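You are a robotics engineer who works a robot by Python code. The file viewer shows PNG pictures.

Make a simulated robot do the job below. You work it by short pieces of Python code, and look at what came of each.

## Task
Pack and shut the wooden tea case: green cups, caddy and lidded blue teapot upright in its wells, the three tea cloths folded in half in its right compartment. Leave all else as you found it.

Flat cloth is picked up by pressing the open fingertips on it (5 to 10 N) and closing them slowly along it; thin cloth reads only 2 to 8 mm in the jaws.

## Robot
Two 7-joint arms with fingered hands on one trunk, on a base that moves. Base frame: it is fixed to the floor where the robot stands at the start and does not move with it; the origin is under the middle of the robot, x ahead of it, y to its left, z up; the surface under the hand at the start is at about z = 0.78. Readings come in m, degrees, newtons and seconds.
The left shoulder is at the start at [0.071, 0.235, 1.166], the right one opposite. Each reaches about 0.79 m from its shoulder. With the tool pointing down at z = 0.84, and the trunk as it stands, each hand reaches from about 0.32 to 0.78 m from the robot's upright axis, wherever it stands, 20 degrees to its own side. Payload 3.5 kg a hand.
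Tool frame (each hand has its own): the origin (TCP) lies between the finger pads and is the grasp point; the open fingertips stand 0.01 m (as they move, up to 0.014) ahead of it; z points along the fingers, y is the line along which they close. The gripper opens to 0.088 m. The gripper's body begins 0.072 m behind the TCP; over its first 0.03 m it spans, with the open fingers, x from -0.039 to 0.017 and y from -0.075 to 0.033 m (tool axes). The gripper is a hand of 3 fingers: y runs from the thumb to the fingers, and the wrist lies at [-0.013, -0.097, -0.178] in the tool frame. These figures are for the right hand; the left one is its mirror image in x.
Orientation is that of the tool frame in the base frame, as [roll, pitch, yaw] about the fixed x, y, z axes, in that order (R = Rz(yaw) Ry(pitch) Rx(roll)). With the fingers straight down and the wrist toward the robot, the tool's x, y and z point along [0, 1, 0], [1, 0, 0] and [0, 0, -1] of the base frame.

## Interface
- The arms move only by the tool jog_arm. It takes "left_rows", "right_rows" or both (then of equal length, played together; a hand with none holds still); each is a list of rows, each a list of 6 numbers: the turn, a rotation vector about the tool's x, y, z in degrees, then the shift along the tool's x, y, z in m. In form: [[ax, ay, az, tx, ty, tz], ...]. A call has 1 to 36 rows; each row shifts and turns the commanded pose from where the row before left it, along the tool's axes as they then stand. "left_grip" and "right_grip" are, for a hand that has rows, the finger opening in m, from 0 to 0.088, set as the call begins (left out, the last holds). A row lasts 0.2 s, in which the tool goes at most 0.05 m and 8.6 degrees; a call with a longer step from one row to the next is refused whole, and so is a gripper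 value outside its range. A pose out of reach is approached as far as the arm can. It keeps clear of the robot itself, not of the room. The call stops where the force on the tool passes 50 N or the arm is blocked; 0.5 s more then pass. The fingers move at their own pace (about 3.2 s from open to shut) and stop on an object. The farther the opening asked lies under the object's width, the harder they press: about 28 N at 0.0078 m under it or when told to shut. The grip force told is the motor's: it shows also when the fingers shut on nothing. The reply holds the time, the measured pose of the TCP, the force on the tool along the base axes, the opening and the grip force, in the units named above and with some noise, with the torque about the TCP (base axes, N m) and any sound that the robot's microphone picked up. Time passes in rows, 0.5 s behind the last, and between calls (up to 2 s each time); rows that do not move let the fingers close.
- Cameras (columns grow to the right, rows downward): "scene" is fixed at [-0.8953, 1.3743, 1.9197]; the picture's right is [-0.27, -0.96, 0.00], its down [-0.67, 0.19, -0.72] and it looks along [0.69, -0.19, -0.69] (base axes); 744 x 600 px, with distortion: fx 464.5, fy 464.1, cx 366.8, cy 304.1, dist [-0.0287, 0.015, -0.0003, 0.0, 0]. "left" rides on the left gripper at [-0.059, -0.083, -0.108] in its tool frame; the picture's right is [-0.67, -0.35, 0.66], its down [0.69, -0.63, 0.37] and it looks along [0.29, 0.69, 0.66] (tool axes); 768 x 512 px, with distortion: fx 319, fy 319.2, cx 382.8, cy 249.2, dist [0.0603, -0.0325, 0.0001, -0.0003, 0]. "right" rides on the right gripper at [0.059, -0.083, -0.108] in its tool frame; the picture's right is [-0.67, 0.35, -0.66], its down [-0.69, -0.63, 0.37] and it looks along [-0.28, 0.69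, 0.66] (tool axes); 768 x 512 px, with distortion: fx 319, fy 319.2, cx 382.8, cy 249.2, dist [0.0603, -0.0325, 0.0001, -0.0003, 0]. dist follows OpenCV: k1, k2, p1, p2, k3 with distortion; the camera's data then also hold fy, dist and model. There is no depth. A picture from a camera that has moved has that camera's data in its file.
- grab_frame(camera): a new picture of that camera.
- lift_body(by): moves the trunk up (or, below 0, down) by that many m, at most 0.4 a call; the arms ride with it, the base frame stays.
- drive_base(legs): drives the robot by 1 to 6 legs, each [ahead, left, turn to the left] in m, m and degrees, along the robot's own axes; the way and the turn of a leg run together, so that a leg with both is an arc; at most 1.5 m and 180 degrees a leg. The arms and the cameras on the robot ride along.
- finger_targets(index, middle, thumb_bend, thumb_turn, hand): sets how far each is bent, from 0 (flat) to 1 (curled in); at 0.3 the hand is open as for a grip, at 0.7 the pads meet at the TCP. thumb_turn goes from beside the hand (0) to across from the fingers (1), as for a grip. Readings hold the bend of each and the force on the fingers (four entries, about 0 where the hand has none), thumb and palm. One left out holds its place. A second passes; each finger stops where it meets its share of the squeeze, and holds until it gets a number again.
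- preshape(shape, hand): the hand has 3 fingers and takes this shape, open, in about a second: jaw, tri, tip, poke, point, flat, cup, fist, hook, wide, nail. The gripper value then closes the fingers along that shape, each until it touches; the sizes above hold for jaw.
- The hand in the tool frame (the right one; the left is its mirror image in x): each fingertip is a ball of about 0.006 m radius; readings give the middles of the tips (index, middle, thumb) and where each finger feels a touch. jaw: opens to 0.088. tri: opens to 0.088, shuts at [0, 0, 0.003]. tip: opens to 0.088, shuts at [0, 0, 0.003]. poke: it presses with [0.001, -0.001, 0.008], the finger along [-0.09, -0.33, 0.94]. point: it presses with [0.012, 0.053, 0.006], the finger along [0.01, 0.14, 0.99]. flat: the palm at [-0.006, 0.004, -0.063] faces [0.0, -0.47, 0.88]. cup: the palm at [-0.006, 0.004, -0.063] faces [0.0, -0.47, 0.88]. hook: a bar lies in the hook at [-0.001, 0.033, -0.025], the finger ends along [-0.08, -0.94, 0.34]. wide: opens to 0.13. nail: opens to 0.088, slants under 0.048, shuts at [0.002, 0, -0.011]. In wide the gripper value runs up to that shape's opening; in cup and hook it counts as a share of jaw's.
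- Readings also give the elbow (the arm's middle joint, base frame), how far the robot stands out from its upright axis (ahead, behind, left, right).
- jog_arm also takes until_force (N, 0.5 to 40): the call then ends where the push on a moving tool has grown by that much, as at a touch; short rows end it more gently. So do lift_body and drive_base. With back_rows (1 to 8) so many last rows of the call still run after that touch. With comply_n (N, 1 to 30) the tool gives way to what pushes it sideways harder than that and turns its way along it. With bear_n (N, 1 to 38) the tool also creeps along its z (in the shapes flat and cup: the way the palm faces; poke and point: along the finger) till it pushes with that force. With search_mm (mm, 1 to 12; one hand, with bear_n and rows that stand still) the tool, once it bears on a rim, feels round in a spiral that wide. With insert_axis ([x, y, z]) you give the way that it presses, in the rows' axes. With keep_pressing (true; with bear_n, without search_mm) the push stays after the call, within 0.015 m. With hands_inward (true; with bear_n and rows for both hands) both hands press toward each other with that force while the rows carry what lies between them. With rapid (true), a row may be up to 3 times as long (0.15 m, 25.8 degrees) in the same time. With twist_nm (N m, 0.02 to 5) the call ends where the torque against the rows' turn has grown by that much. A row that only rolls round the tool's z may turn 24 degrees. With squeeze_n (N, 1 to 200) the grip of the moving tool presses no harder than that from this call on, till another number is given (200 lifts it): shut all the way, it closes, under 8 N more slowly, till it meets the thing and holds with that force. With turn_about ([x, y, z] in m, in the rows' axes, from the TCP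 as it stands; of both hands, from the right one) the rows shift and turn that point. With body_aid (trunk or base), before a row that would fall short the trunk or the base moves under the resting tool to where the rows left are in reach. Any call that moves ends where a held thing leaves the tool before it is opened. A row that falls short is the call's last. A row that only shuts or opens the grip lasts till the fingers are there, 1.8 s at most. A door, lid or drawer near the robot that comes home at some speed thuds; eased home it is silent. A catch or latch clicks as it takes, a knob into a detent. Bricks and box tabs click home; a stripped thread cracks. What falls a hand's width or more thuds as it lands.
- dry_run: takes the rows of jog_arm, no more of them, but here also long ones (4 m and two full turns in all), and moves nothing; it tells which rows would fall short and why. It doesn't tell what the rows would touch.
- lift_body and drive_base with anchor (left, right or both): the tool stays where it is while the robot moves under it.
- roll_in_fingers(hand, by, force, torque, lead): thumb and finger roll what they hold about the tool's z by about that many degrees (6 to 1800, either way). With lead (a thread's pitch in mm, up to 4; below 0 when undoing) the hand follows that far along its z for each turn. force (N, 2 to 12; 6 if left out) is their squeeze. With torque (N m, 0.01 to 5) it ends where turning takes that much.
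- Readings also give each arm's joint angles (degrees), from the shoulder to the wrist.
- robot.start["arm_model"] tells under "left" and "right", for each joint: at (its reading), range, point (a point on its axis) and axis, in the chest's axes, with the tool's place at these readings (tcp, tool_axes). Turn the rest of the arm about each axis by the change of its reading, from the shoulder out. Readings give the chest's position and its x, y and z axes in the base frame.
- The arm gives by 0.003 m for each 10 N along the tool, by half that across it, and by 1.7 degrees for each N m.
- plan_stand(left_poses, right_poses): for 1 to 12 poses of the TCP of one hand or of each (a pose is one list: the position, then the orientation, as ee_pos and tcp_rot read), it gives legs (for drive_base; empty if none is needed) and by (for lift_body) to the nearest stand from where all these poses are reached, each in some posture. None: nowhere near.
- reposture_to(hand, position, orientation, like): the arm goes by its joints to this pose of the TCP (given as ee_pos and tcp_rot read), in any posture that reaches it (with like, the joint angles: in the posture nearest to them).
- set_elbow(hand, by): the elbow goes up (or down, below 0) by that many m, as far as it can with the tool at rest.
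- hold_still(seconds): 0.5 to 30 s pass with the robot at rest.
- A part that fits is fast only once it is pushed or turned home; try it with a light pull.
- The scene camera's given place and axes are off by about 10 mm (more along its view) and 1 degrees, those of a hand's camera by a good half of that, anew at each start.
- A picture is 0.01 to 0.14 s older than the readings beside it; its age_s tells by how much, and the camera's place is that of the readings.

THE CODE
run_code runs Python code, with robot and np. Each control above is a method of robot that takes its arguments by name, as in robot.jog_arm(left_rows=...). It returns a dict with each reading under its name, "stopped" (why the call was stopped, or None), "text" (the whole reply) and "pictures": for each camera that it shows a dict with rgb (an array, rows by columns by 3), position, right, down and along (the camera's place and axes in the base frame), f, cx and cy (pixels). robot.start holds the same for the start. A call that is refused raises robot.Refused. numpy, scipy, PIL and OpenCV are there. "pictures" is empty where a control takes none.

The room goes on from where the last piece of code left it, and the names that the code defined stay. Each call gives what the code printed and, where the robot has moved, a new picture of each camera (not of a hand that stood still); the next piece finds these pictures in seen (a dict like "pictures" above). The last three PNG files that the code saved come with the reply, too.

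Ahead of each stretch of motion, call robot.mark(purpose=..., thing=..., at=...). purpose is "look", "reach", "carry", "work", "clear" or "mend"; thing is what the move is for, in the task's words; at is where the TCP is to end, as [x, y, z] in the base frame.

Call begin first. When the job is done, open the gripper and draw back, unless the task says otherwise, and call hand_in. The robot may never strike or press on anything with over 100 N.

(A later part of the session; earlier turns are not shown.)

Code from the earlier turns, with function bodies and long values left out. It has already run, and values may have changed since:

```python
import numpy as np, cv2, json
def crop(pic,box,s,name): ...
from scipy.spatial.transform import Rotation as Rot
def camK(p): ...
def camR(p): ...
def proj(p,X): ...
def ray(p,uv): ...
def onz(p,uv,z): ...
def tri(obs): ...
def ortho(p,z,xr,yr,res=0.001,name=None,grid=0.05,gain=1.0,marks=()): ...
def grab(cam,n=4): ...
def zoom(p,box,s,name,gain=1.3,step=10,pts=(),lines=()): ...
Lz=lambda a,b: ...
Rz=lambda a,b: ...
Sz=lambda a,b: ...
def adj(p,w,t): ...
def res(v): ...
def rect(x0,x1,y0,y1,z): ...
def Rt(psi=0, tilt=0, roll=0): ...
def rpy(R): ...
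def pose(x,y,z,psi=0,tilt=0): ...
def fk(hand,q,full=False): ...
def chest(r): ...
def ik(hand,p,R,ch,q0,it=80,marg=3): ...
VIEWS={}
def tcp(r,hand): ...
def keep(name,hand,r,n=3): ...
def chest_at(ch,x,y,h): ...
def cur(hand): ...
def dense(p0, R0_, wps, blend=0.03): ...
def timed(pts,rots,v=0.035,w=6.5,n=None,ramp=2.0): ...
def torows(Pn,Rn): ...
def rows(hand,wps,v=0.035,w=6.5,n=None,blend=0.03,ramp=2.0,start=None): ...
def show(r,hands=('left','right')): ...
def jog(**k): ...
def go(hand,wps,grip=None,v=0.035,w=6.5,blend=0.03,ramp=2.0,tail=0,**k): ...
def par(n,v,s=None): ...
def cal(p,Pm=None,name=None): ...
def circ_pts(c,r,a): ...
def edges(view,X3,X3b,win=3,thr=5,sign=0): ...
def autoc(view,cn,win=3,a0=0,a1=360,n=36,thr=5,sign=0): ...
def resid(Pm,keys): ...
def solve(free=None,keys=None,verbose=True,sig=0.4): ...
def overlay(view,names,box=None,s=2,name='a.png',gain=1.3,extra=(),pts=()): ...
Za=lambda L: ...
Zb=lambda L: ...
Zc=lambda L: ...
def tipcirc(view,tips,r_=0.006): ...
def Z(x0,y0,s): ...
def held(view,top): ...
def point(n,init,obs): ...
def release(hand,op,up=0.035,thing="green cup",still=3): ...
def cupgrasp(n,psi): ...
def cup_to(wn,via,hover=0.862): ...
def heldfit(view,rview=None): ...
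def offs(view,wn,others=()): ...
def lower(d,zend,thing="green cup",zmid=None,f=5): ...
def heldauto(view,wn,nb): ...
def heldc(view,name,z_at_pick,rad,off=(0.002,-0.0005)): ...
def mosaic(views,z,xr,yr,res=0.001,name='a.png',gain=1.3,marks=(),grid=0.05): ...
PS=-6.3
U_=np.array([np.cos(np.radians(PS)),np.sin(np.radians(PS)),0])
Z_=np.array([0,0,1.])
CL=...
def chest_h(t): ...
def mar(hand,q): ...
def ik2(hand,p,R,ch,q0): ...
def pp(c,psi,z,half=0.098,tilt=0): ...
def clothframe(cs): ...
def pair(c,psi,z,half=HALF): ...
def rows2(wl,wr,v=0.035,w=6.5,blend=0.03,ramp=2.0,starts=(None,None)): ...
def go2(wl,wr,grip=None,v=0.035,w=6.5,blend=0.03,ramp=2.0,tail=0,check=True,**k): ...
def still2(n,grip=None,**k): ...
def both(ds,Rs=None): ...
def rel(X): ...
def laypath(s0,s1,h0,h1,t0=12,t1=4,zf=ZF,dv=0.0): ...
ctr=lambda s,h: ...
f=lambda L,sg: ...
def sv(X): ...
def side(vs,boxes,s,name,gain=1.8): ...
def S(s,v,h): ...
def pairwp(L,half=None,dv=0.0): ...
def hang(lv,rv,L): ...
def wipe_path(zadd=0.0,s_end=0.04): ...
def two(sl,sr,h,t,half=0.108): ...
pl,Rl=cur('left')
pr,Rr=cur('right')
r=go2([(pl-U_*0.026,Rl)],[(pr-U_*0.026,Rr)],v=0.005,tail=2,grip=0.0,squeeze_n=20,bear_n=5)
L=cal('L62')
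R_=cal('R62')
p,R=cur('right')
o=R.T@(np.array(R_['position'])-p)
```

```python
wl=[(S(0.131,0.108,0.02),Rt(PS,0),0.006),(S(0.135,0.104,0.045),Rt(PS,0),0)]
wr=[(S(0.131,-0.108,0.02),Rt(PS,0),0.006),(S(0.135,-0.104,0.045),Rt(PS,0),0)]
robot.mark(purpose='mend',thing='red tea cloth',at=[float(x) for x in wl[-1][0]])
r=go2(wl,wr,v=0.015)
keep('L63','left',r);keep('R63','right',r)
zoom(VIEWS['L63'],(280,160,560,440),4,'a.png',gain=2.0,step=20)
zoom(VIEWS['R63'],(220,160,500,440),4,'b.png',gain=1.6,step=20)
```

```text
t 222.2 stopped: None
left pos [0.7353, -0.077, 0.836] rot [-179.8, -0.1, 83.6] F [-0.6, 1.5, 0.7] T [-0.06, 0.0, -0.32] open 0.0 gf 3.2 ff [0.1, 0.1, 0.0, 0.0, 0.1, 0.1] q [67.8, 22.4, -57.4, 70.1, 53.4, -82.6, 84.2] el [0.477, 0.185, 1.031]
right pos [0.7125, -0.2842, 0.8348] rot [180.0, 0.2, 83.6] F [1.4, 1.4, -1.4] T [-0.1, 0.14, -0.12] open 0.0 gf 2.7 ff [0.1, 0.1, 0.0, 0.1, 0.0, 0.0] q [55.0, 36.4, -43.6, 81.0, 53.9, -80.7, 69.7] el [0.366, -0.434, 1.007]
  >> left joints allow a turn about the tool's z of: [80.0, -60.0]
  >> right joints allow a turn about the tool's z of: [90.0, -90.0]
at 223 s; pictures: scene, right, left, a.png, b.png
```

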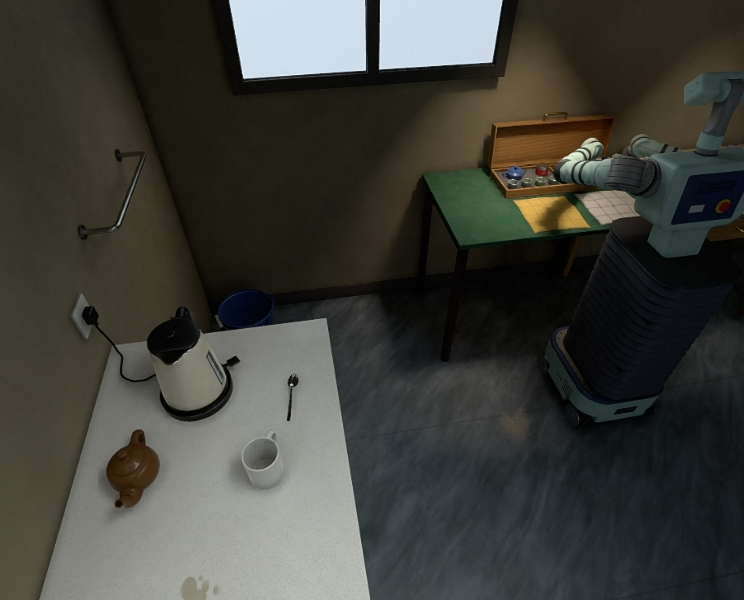

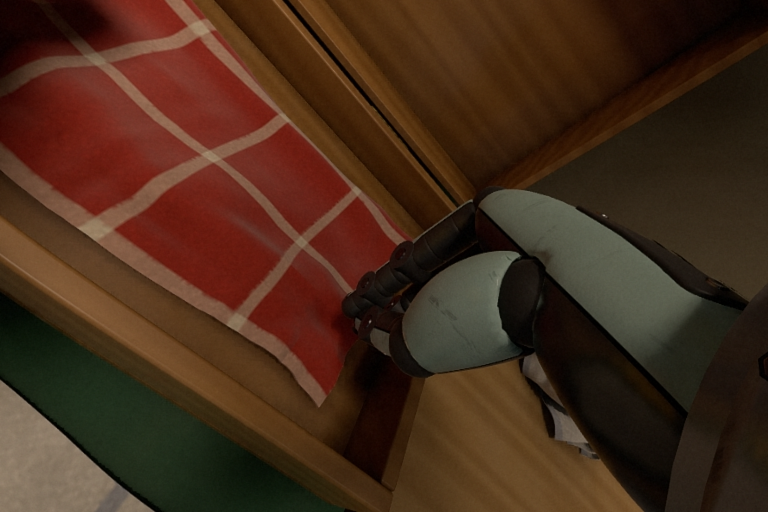

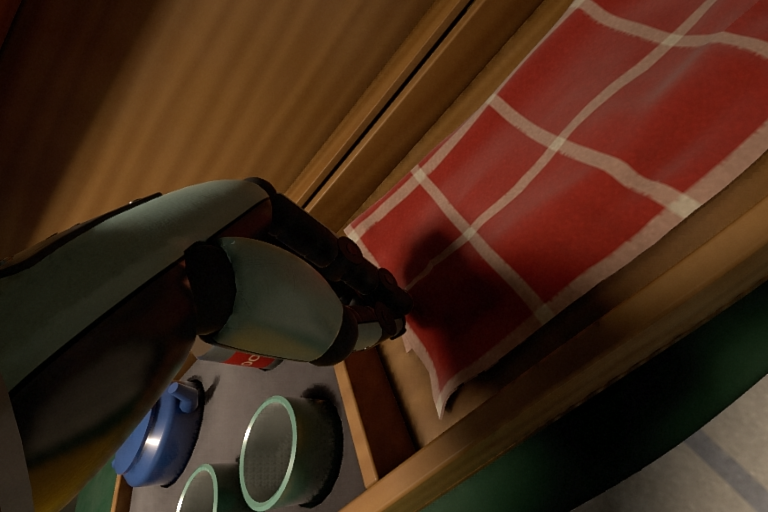

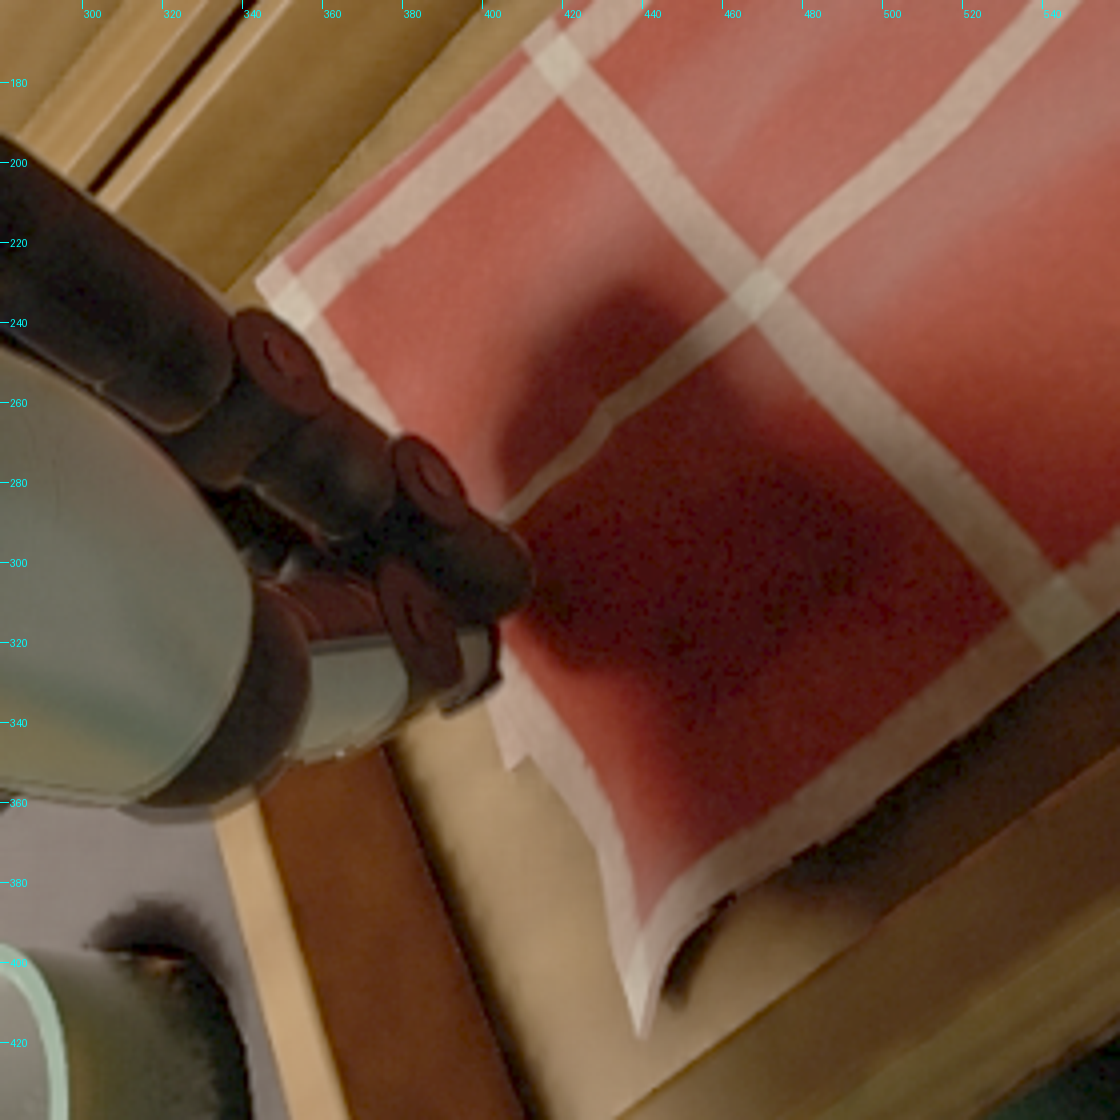

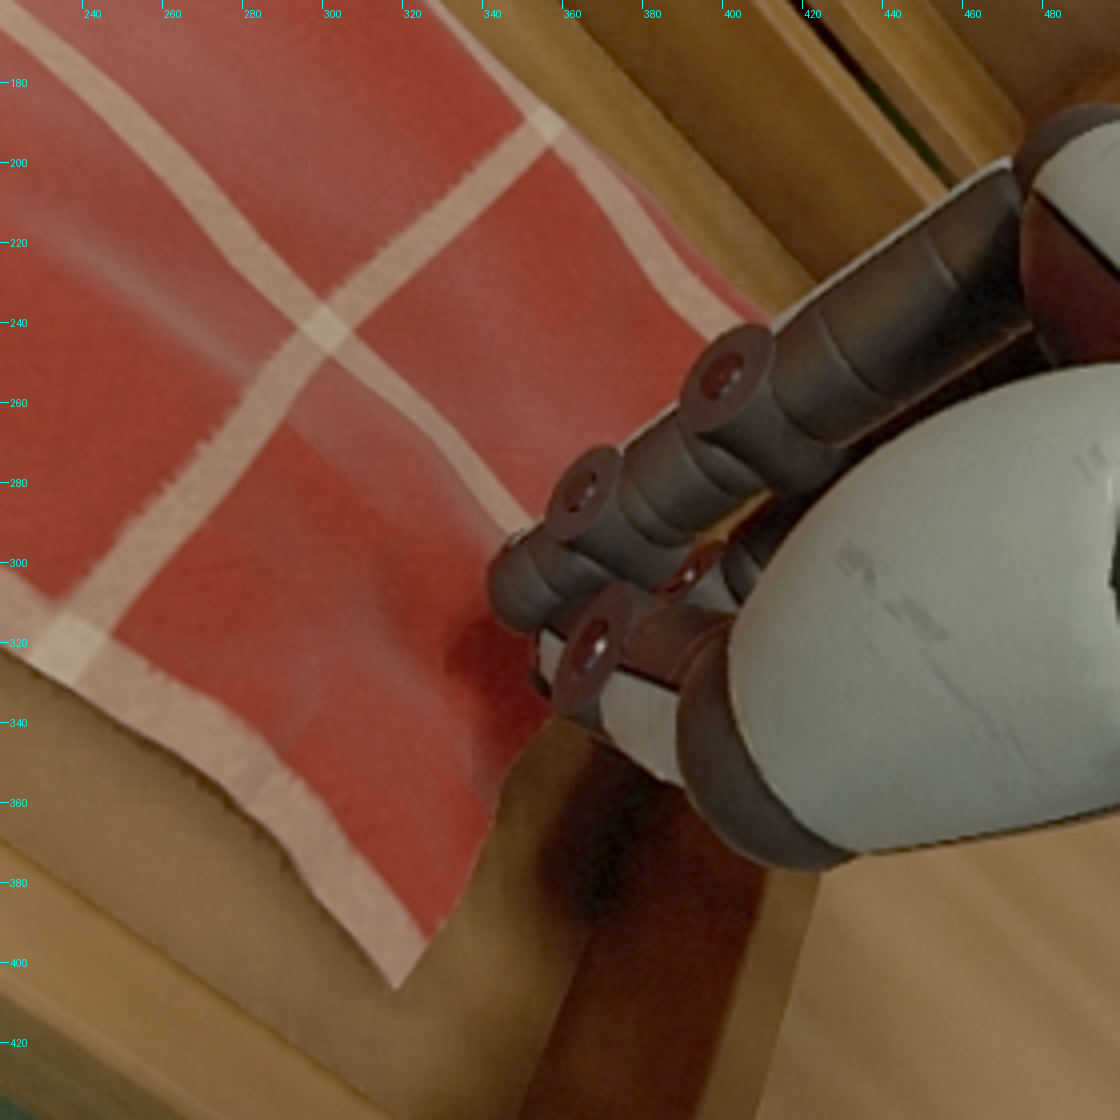

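```python
L=cal('L63');R_=cal('R63')
for n,c,uv,z in [('lowL',L,(407,352),0.794),('upL',L,(440,419),0.799),('upR',R_,(318,407),0.795),('edgeR',R_,(232,328),0.795),('edgeL',L,(548,319),0.796)]:
    print(n,sv(onz(c,uv,z).ravel()))
print('foldL',sv(tri([(cal('L62'),(308,207)),(L,(344,230))])[0]))
hang('L63','R63',[('m .06',(419,174),(201,27)),('m 0',(494,101),(283,119)),('m -.06',(583,4),(355,192)),('x .06',(469,232),(97,58)),('x 0',(558,143),(212,156)),('x -.06',(674,39),(301,242)),('e0',(684,205),(95,228))])
print(r['left_fingertips'],r['right_fingertips'])
```

```text
lowL [0.131 0.125 0.002]
upL [0.169 0.122 0.007]
upR [ 0.162 -0.122  0.003]
edgeR [ 0.157 -0.067  0.003]
edgeL [0.163 0.058 0.004]
foldL [0.035 0.12  0.019]
m .06 [0.039 0.055 0.008] 1.2
m 0 [ 0.04  -0.007  0.006] 1.5
m -.06 [ 0.041 -0.07   0.008] 2.0
x .06 [0.098 0.057 0.001] 1.3
x 0 [ 0.098 -0.004  0.004] 1.6
x -.06 [ 0.098 -0.065  0.001] 1.8
e0 [ 0.159 -0.004  0.005] 1.8
[[-0.0061, 0.0038, 0.0043], [0.0087, 0.0007, 0.0031], [0.0008, -0.0006, 0.0021]] [[0.0075, 0.0038, 0.0038], [-0.0086, -0.0009, 0.0029], [0.0002, -0.0003, 0.0002]]
at 223 s; pictures: none, as the robot has not moved
```

```python
p,R=cur('right');o=R.T@(np.array(R_['position'])-p)
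cont=[]
for uv in [(355,333),(372,346),(388,355),(400,370),(420,377),(470,370)]:
    d=R.T@ray(R_,uv)[0];X=o+d*(-0.002-o[0])/d[0];cont.append(X)
    print(uv,X.round(3),[sv(S(0.161,0,0.009)+Rt(PS,t)@X) for t in(0,-14)])
for t in(-14,):
    print([sv(S(0.161,0.106,0.009)+Rt(PS,t)@np.array(x)) for x in r['left_fingertips']])
    print([sv(S(0.156,-0.106,0.009)+Rt(PS,t)@np.array(x)) for x in r['right_fingertips']])
wl=[(S(0.158,0.106,0.03),Rt(PS,-14),0.006),(S(0.161,0.106,0.012),Rt(PS,-14),0),(S(0.125,0.106,0.009),Rt(PS,-14),0)]
wr=[(S(0.154,-0.106,0.03),Rt(PS,-14),0.006),(S(0.156,-0.106,0.012),Rt(PS,-14),0),(S(0.125,-0.106,0.009),Rt(PS,-14),0)]
a,b=rows2(wl,wr,v=0.015);print(robot.dry_run(left_rows=a,right_rows=b)['text'])
```

```text
(355, 333) [-0.002 -0.004  0.009] [array([ 0.165, -0.002,  0.   ]), array([ 0.167, -0.002,  0.001])]
(372, 346) [-0.002 -0.015 -0.01 ] [array([ 0.176, -0.002,  0.019]), array([ 0.173, -0.002,  0.022])]
(388, 355) [-0.002 -0.021 -0.023] [array([ 0.182, -0.002,  0.032]), array([ 0.176, -0.002,  0.036])]
(400, 370) [-0.002 -0.028 -0.032] [array([ 0.189, -0.002,  0.041]), array([ 0.18 , -0.002,  0.047])]
(420, 377) [-0.002 -0.032 -0.043] [array([ 0.193, -0.002,  0.052]), array([ 0.181, -0.002,  0.058])]
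(470, 370) [-0.002 -0.032 -0.06 ] [array([ 0.193, -0.002,  0.069]), array([ 0.177, -0.002,  0.075])]
[array([0.158, 0.1  , 0.004]), array([0.161, 0.115, 0.006]), array([0.162, 0.107, 0.007])]
[array([ 0.153, -0.099,  0.004]), array([ 0.158, -0.115,  0.006]), array([ 0.156, -0.106,  0.009])]
every row is in reach
left fingertips at the last pose, as now bent (base frame): [[0.747, -0.082, 0.797], [0.748, -0.066, 0.798], [0.743, -0.075, 0.801]]
right fingertips at the last pose, as now bent (base frame): [[0.724, -0.28, 0.796], [0.718, -0.297, 0.799], [0.721, -0.287, 0.801]]
at 223 s; pictures: scene
```

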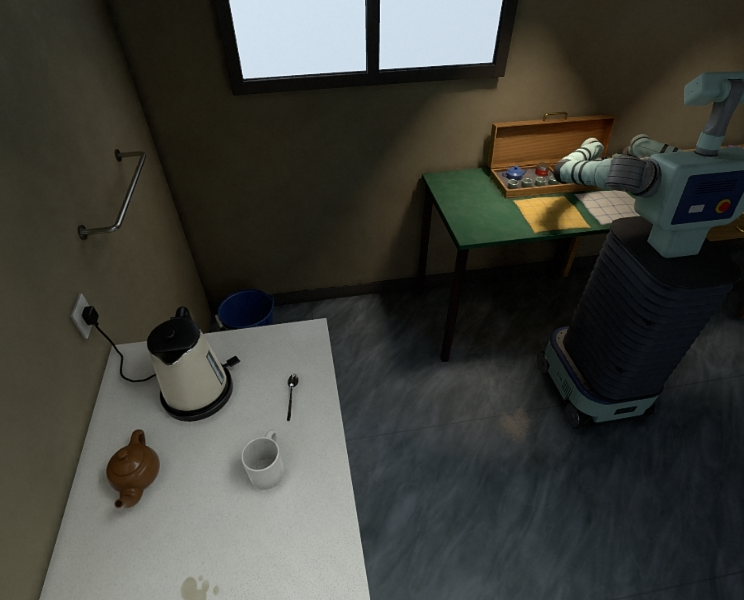

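```python
wl=[(S(0.156,0.107,0.03),Rt(PS,-14),0.006),(S(0.160,0.107,0.0125),Rt(PS,-14),0)]
wr=[(S(0.153,-0.107,0.03),Rt(PS,-14),0.006),(S(0.156,-0.107,0.0125),Rt(PS,-14),0)]
robot.mark(purpose='mend',thing='red tea cloth',at=[float(x) for x in S(0.13,0.107,0.01)])
r=go2(wl,wr,v=0.015)
r=still2(4,bear_n=4)
for h in('left','right'):
    p,R=cur(h);print(h,[sv(p+R@np.array(t)) for t in r[h+'_fingertips']])
keep('L64','left',r);keep('R64','right',r)
zoom(VIEWS['L64'],(280,160,560,440),3,'a.png',gain=2.0,step=20)
zoom(VIEWS['R64'],(220,160,500,440),3,'b.png',gain=1.6,step=20)
```

```text
t 224.4 stopped: None
left pos [0.7109, -0.0719, 0.8043] rot [-166.1, 0.2, 84.1] F [-0.9, 0.2, 3.7] T [0.24, 0.03, -0.07] open 0.0 gf 20.1 ff [0.0, 0.1, 0.1, 0.1, 0.0, 0.0] q [67.9, 19.0, -55.1, 61.2, 66.1, -87.1, 77.9] el [0.475, 0.168, 1.027]
right pos [0.6902, -0.2847, 0.8046] rot [-165.8, 0.0, 83.9] F [-1.2, 1.3, -0.1] T [0.0, -0.06, -0.03] open 0.0 gf 3.3 ff [0.0, 0.1, 0.0, 0.1, 0.0, 0.0] q [57.2, 33.4, -43.6, 71.6, 67.7, -88.1, 64.8] el [0.378, -0.419, 1.01]
  >> left joints allow a turn about the tool's z of: [70.0, -40.0]
  >> right joints allow a turn about the tool's z of: [70.0, -70.0]
t 225.9 stopped: None
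left pos [0.7099, -0.0715, 0.8039] rot [-166.2, 0.2, 84.1] F [-1.1, 0.8, 3.1] T [0.17, -0.01, -0.17] open 0.0 gf 20.1 ff [0.0, 0.0, 0.2, 0.1, 0.0, 0.0] q [67.8, 19.0, -55.1, 61.3, 66.0, -87.0, 77.9] el [0.474, 0.168, 1.027]
right pos [0.6893, -0.2841, 0.8004] rot [-165.9, 0.1, 83.9] F [-0.1, 0.6, 5.1] T [-0.04, -0.05, -0.04] open 0.0 gf 20.0 ff [0.1, 0.0, 0.0, 0.0, 0.0, 0.1] q [56.8, 33.1, -43.8, 71.3, 66.9, -87.2, 64.5] el [0.377, -0.418, 1.007]
  >> left_mean force: [-1.0, 0.36, 3.52]
  >> right_mean force: [0.17, 1.18, 1.79]
  >> left joints allow a turn about the tool's z of: [70.0, -40.0]
  >> right joints allow a turn about the tool's z of: [70.0, -70.0]
left [array([0.164, 0.101, 0.011]), array([0.159, 0.115, 0.008]), array([0.16 , 0.109, 0.01 ])]
right [array([ 0.158, -0.102,  0.006]), array([ 0.16 , -0.117,  0.006]), array([ 0.154, -0.108,  0.006])]
at 228 s; pictures: scene, right, left, a.png, b.png
```

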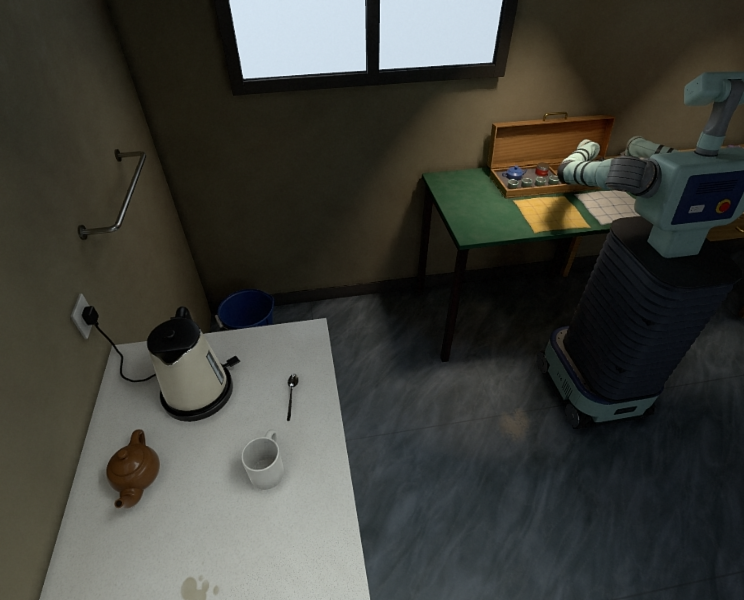

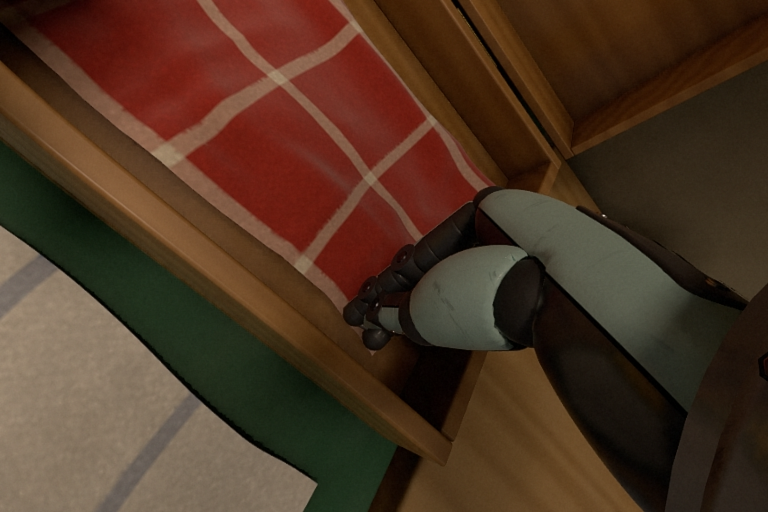

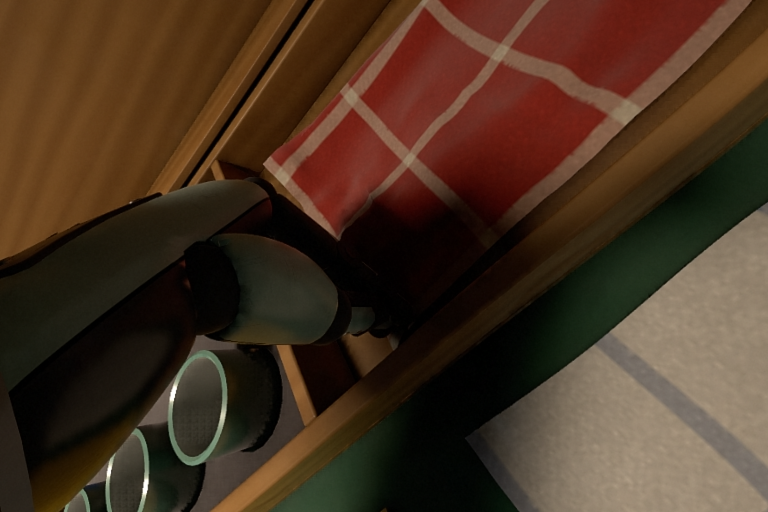

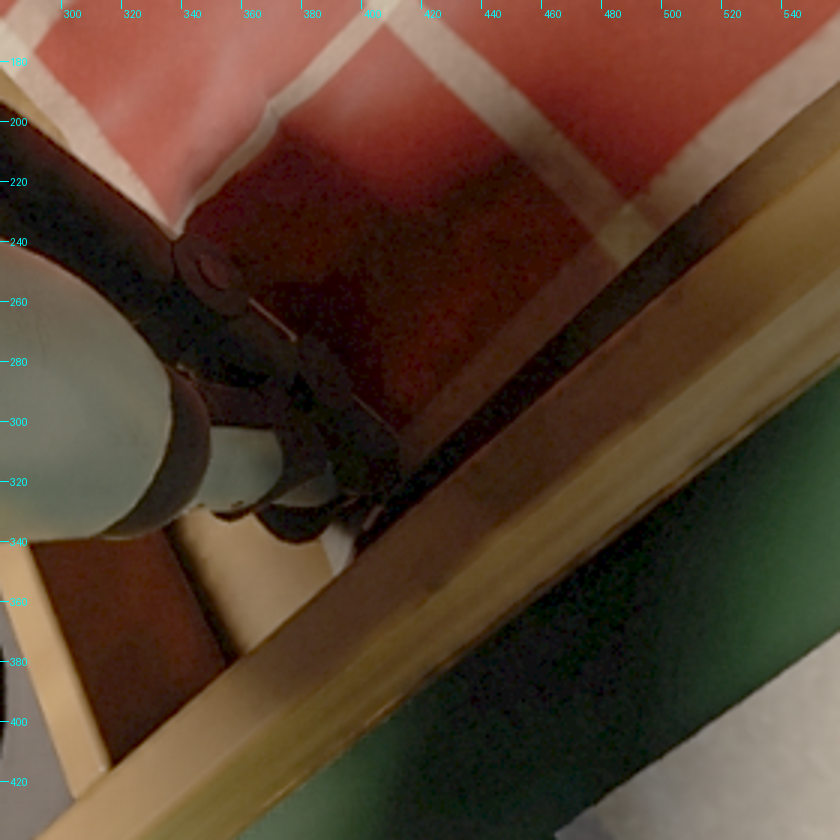

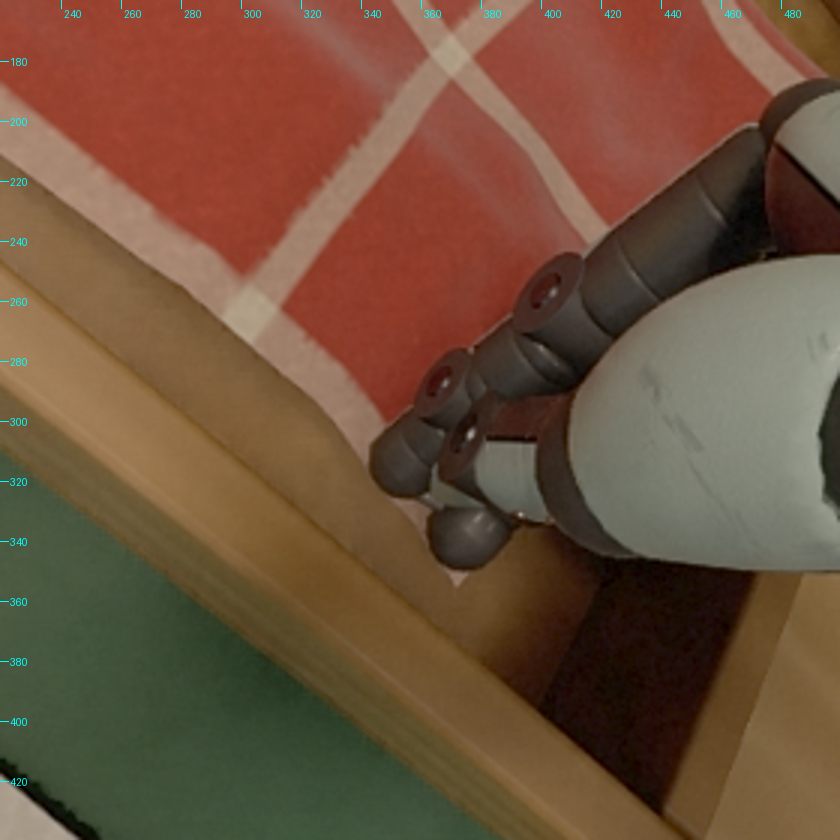

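```python
pl,Rl=cur('left');pr,Rr=cur('right')
def loc(R,d):return [0,0,0]+[float(x) for x in R.T@d]
a=[loc(Rl,-Z_*0.0025),loc(Rl,-Z_*0.0018),[0]*6]+[loc(Rl,U_*d) for d in(0.003,0.005,0.006,0.006,0.005,0.004,0.002)]
b=[[0]*6,loc(Rr,-Z_*0.0003),[0]*6]+[loc(Rr,U_*d) for d in(0.002,0.004,0.005,0.005,0.004,0.003,0.002)]
r=jog(left_rows=a,right_rows=b)
for h in('left','right'):
    p,R=cur(h);print(h,[sv(p+R@np.array(t)) for t in r[h+'_fingertips']])
keep('L65','left',r);keep('R65','right',r)
hang('L65','R65',[])
zoom(VIEWS['L65'],(240,120,560,440),3,'a.png',gain=2.0,step=20)
zoom(VIEWS['R65'],(220,120,540,440),3,'b.png',gain=1.6,step=20)
```

```text
t 230.3 stopped: None
left pos [0.7412, -0.0748, 0.8007] rot [-166.2, 0.1, 84.1] F [-2.0, 1.0, 3.2] T [-0.02, -0.09, -0.12] open 0.0 gf 19.8 ff [0.0, 0.1, 0.1, 0.0, 0.0, 0.0] q [72.1, 13.7, -54.1, 45.5, 65.5, -79.5, 67.8] el [0.478, 0.134, 1.042]
right pos [0.7136, -0.2868, 0.8002] rot [-165.9, 0.1, 83.9] F [-2.4, 0.2, 6.8] T [0.03, -0.03, 0.02] open 0.0 gf 20.5 ff [0.1, 0.0, 0.0, 0.0, 0.1, 0.1] q [60.6, 29.9, -43.6, 61.4, 66.6, -83.5, 58.7] el [0.3929, -0.398, 1.017]
  >> left joints allow a turn about the tool's z of: [40.0, -30.0]
  >> right joints allow a turn about the tool's z of: [60.0, -50.0]
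left [array([0.132, 0.101, 0.007]), array([0.13 , 0.115, 0.005]), array([0.128, 0.108, 0.007])]
right [array([ 0.133, -0.102,  0.005]), array([ 0.136, -0.117,  0.006]), array([ 0.13 , -0.108,  0.005])]
at 232 s; pictures: scene, right, left, a.png, b.png
```

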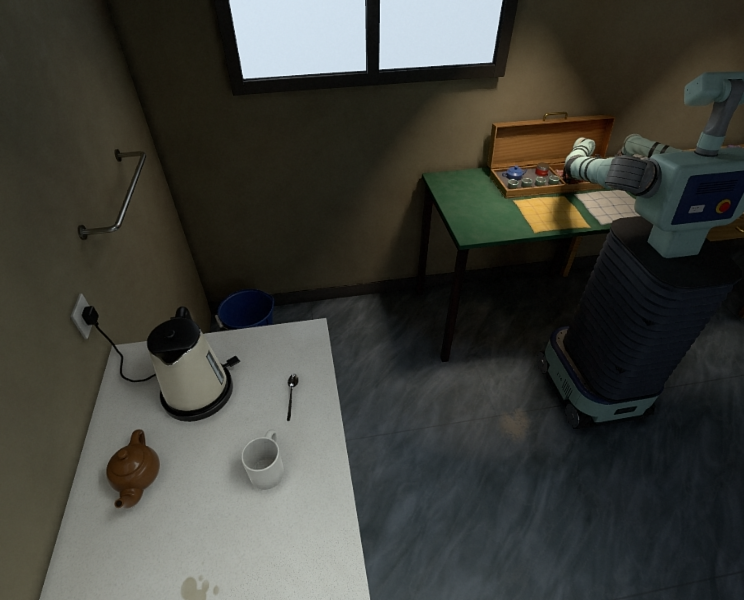

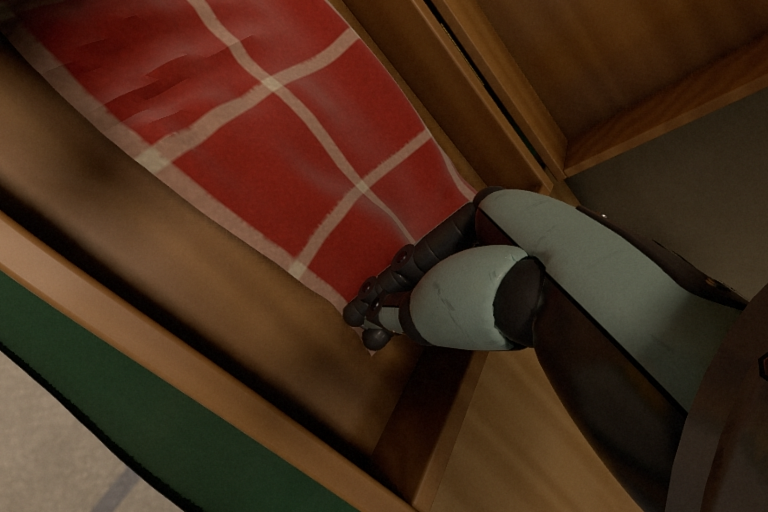

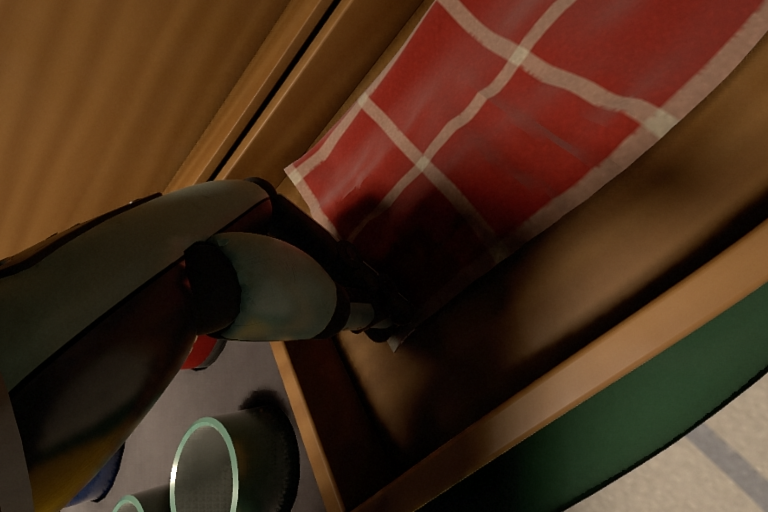

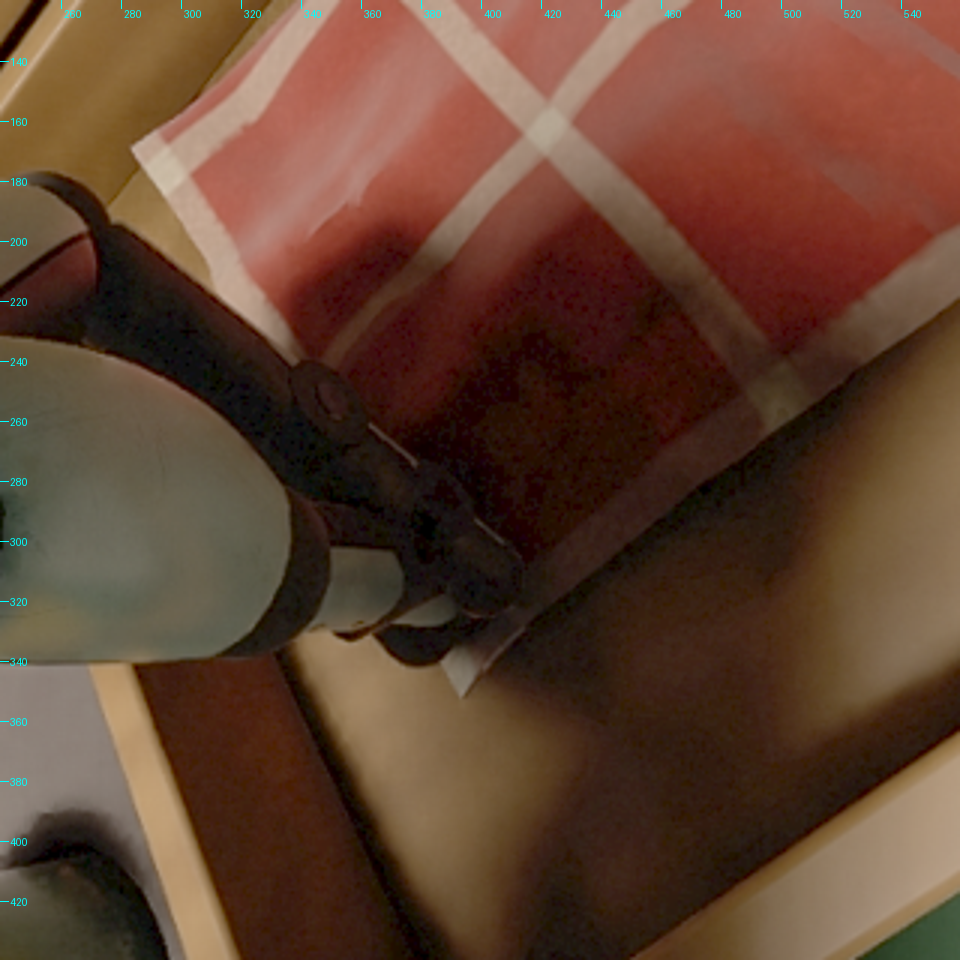

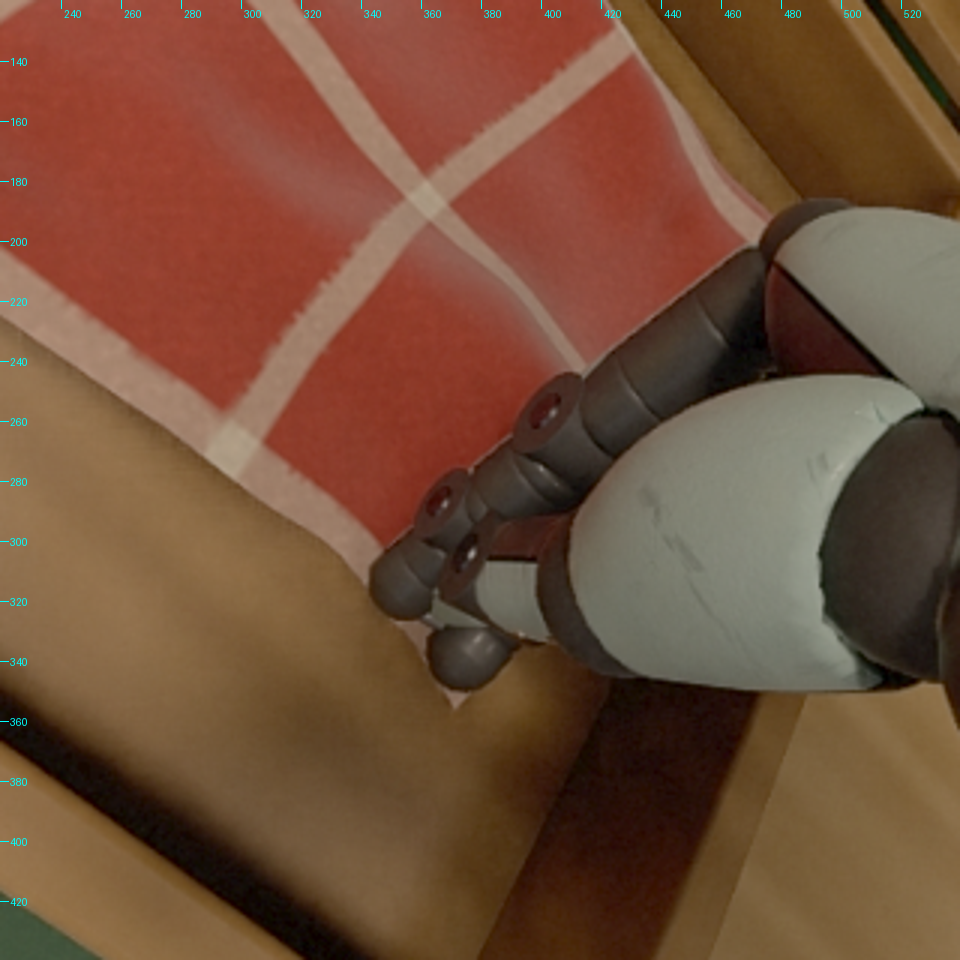

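```python
wl=[(S(0.130,0.107,0.03),Rt(PS,-11),0.012),(S(0.155,0.104,0.065),Rt(PS,-4),0)]
wr=[(S(0.133,-0.107,0.03),Rt(PS,-11),0.012),(S(0.155,-0.104,0.065),Rt(PS,-4),0)]
robot.mark(purpose='clear',thing='red tea cloth',at=[float(x) for x in wl[-1][0]])
r=go2(wl,wr,v=0.02,grip=0.04)
keep('L66','left',r);keep('R66','right',r)
zoom(VIEWS['L66'],(300,120,620,440),3,'a.png',gain=2.0,step=20)
mosaic(['R66','L66'],0.795,(0.66,0.90),(-0.34,-0.03),0.0004,'c.png',gain=1.6)
```

```text
t 234.5 stopped: None
left pos [0.7155, -0.0744, 0.8566] rot [-175.7, 0.0, 83.7] F [-1.0, 0.4, 0.8] T [0.06, -0.05, -0.28] open 0.0384 gf 0.1 ff [0.0, 0.1, 0.0, 0.0, 0.1, 0.0] q [67.7, 23.7, -54.2, 75.2, 60.7, -91.8, 86.2] el [0.478, 0.192, 1.0339]
right pos [0.6925, -0.2821, 0.8549] rot [-175.8, 0.0, 83.7] F [-1.0, 2.8, -0.1] T [-0.02, -0.04, -0.31] open 0.0389 gf 0.1 ff [0.0, 0.0, 0.0, 0.0, 0.1, 0.1] q [55.4, 38.1, -41.8, 85.7, 61.9, -89.6, 72.4] el [0.3651, -0.442, 1.014]
  >> left joints allow a turn about the tool's z of: [90.0, -60.0]
  >> right joints allow a turn about the tool's z of: [100.0, -90.0]
at 234 s; pictures: scene, right, left, a.png, c.png
```

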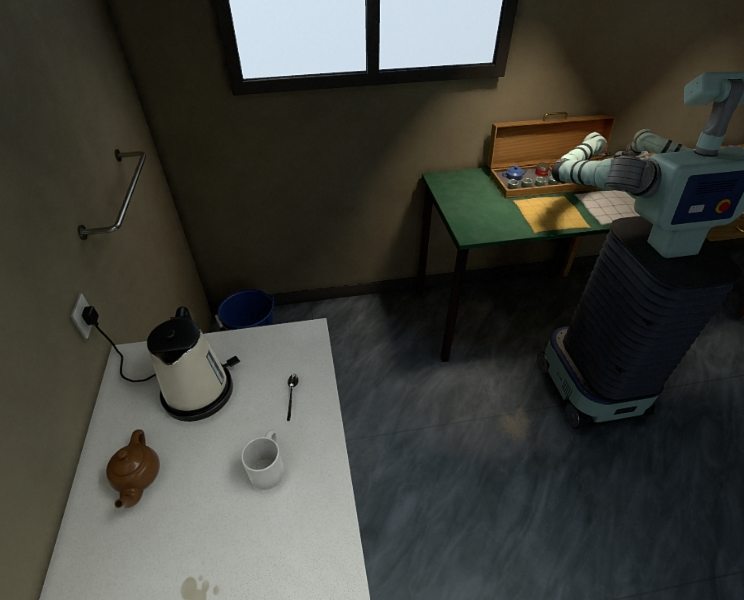

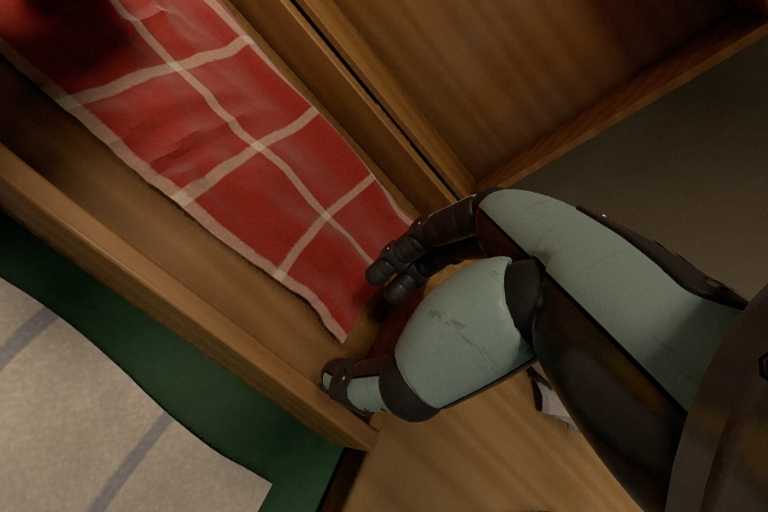

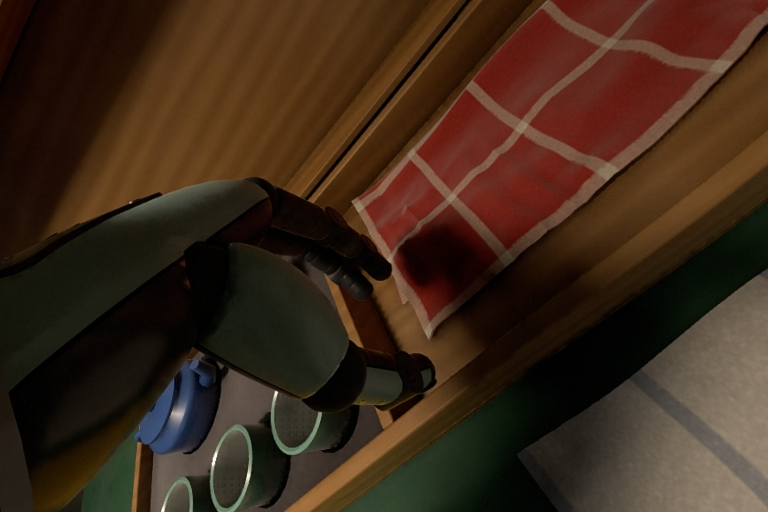

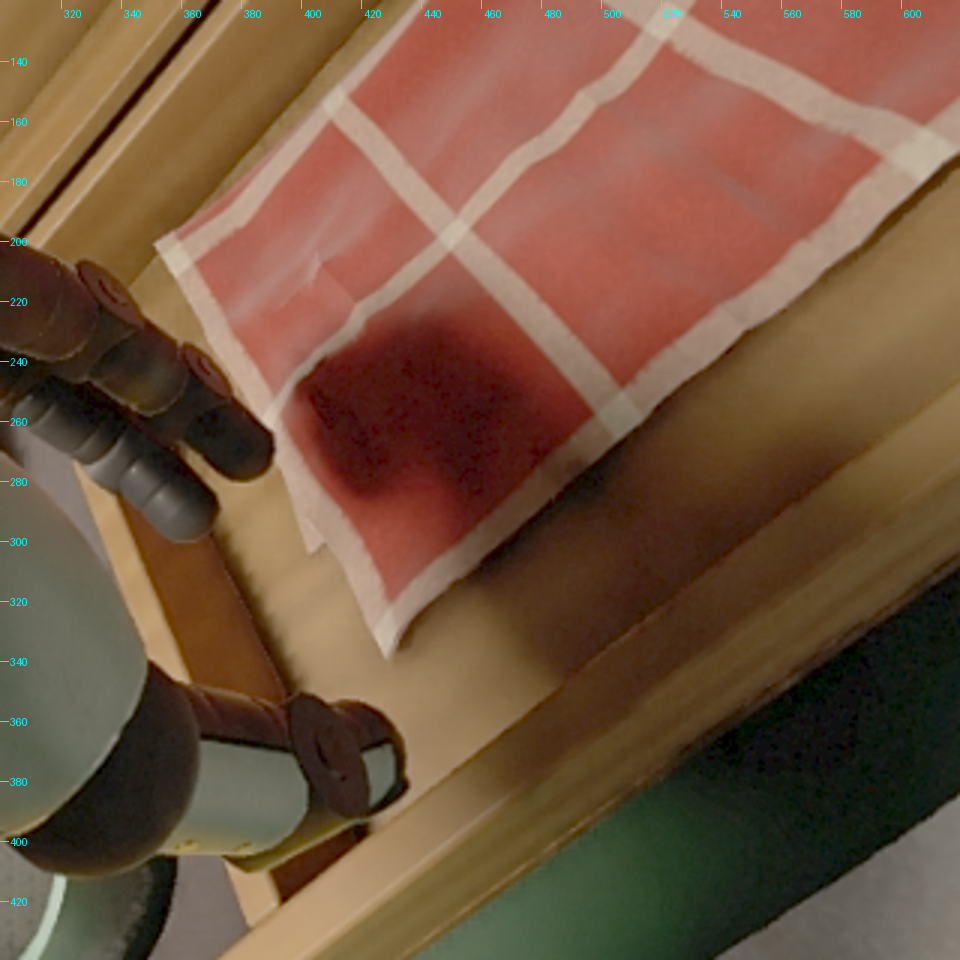

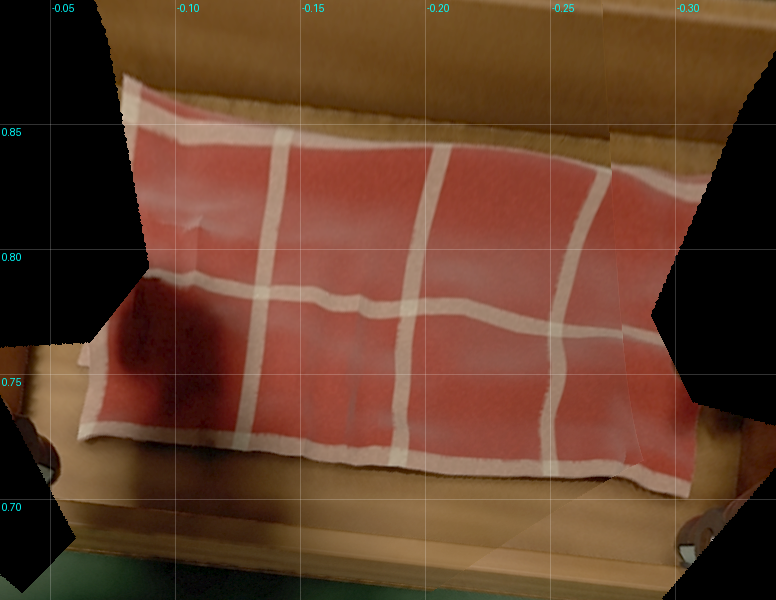

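```python
PW=-8.0
uw=Rot.from_euler('z',PW,degrees=True).apply([1,0,0])
gl=np.array([0.5325,-0.067,0.0])-uw*0.007;gr=np.array([0.5025,-0.271,0.0])-uw*0.007
wl=[(gl+uw*0.06+Z_*0.865,Rt(PW,0),0.04),(gl+Z_*0.825,Rt(PW,0),0)]
wr=[(gr+uw*0.06+Z_*0.865,Rt(PW,0),0.04),(gr+Z_*0.825,Rt(PW,0),0)]
robot.mark(purpose='reach',thing='white tea cloth',at=[float(x) for x in gl+Z_*0.79])
r=go2(wl,wr,v=0.035)
keep('L67','left',r);keep('R67','right',r)
mosaic(['L60','R60','L67','R67'],0.785,(0.38,0.70),(-0.34,0.02),0.0005,'c.png',marks=[gl[:2],gr[:2],(0.5325,-0.067),(0.5025,-0.271)]+CL['white'],gain=1.6)
print(r['left_fingertips'],r['right_fingertips'])
```

```text
t 236.5 stopped: None
left pos [0.5252, -0.066, 0.8248] rot [179.8, 0.2, 81.7] F [-3.3, 0.1, 1.7] T [0.27, -0.28, -0.05] open 0.0384 gf 0.1 ff [0.0, 0.1, 0.0, 0.1, 0.0, 0.0] q [50.7, 28.7, -64.4, 117.8, 54.6, -119.0, 120.2] el [0.426, 0.247, 0.964]
right pos [0.4949, -0.2694, 0.8237] rot [179.9, -0.1, 82.1] F [-0.3, -0.2, 0.2] T [0.2, 0.1, 0.07] open 0.0391 gf 0.0 ff [0.0, 0.1, 0.0, 0.0, 0.0, 0.0] q [29.4, 50.7, -45.2, 131.4, 49.3, -104.3, 100.7] el [0.241, -0.509, 0.971]
  >> left joints allow a turn about the tool's z of: [320.0, -30.0]
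  >> right joints allow a turn about the tool's z of: [60.0, -310.0]
[[-0.0048, 0.0263, 0.0031], [0.0101, 0.0261, 0.004], [0.0007, -0.0271, 0.0034]] [[0.0049, 0.0263, 0.003], [-0.0083, 0.0261, 0.0025], [-0.0001, -0.0257, 0.0018]]
at 236 s; pictures: scene, right, left, c.png
```

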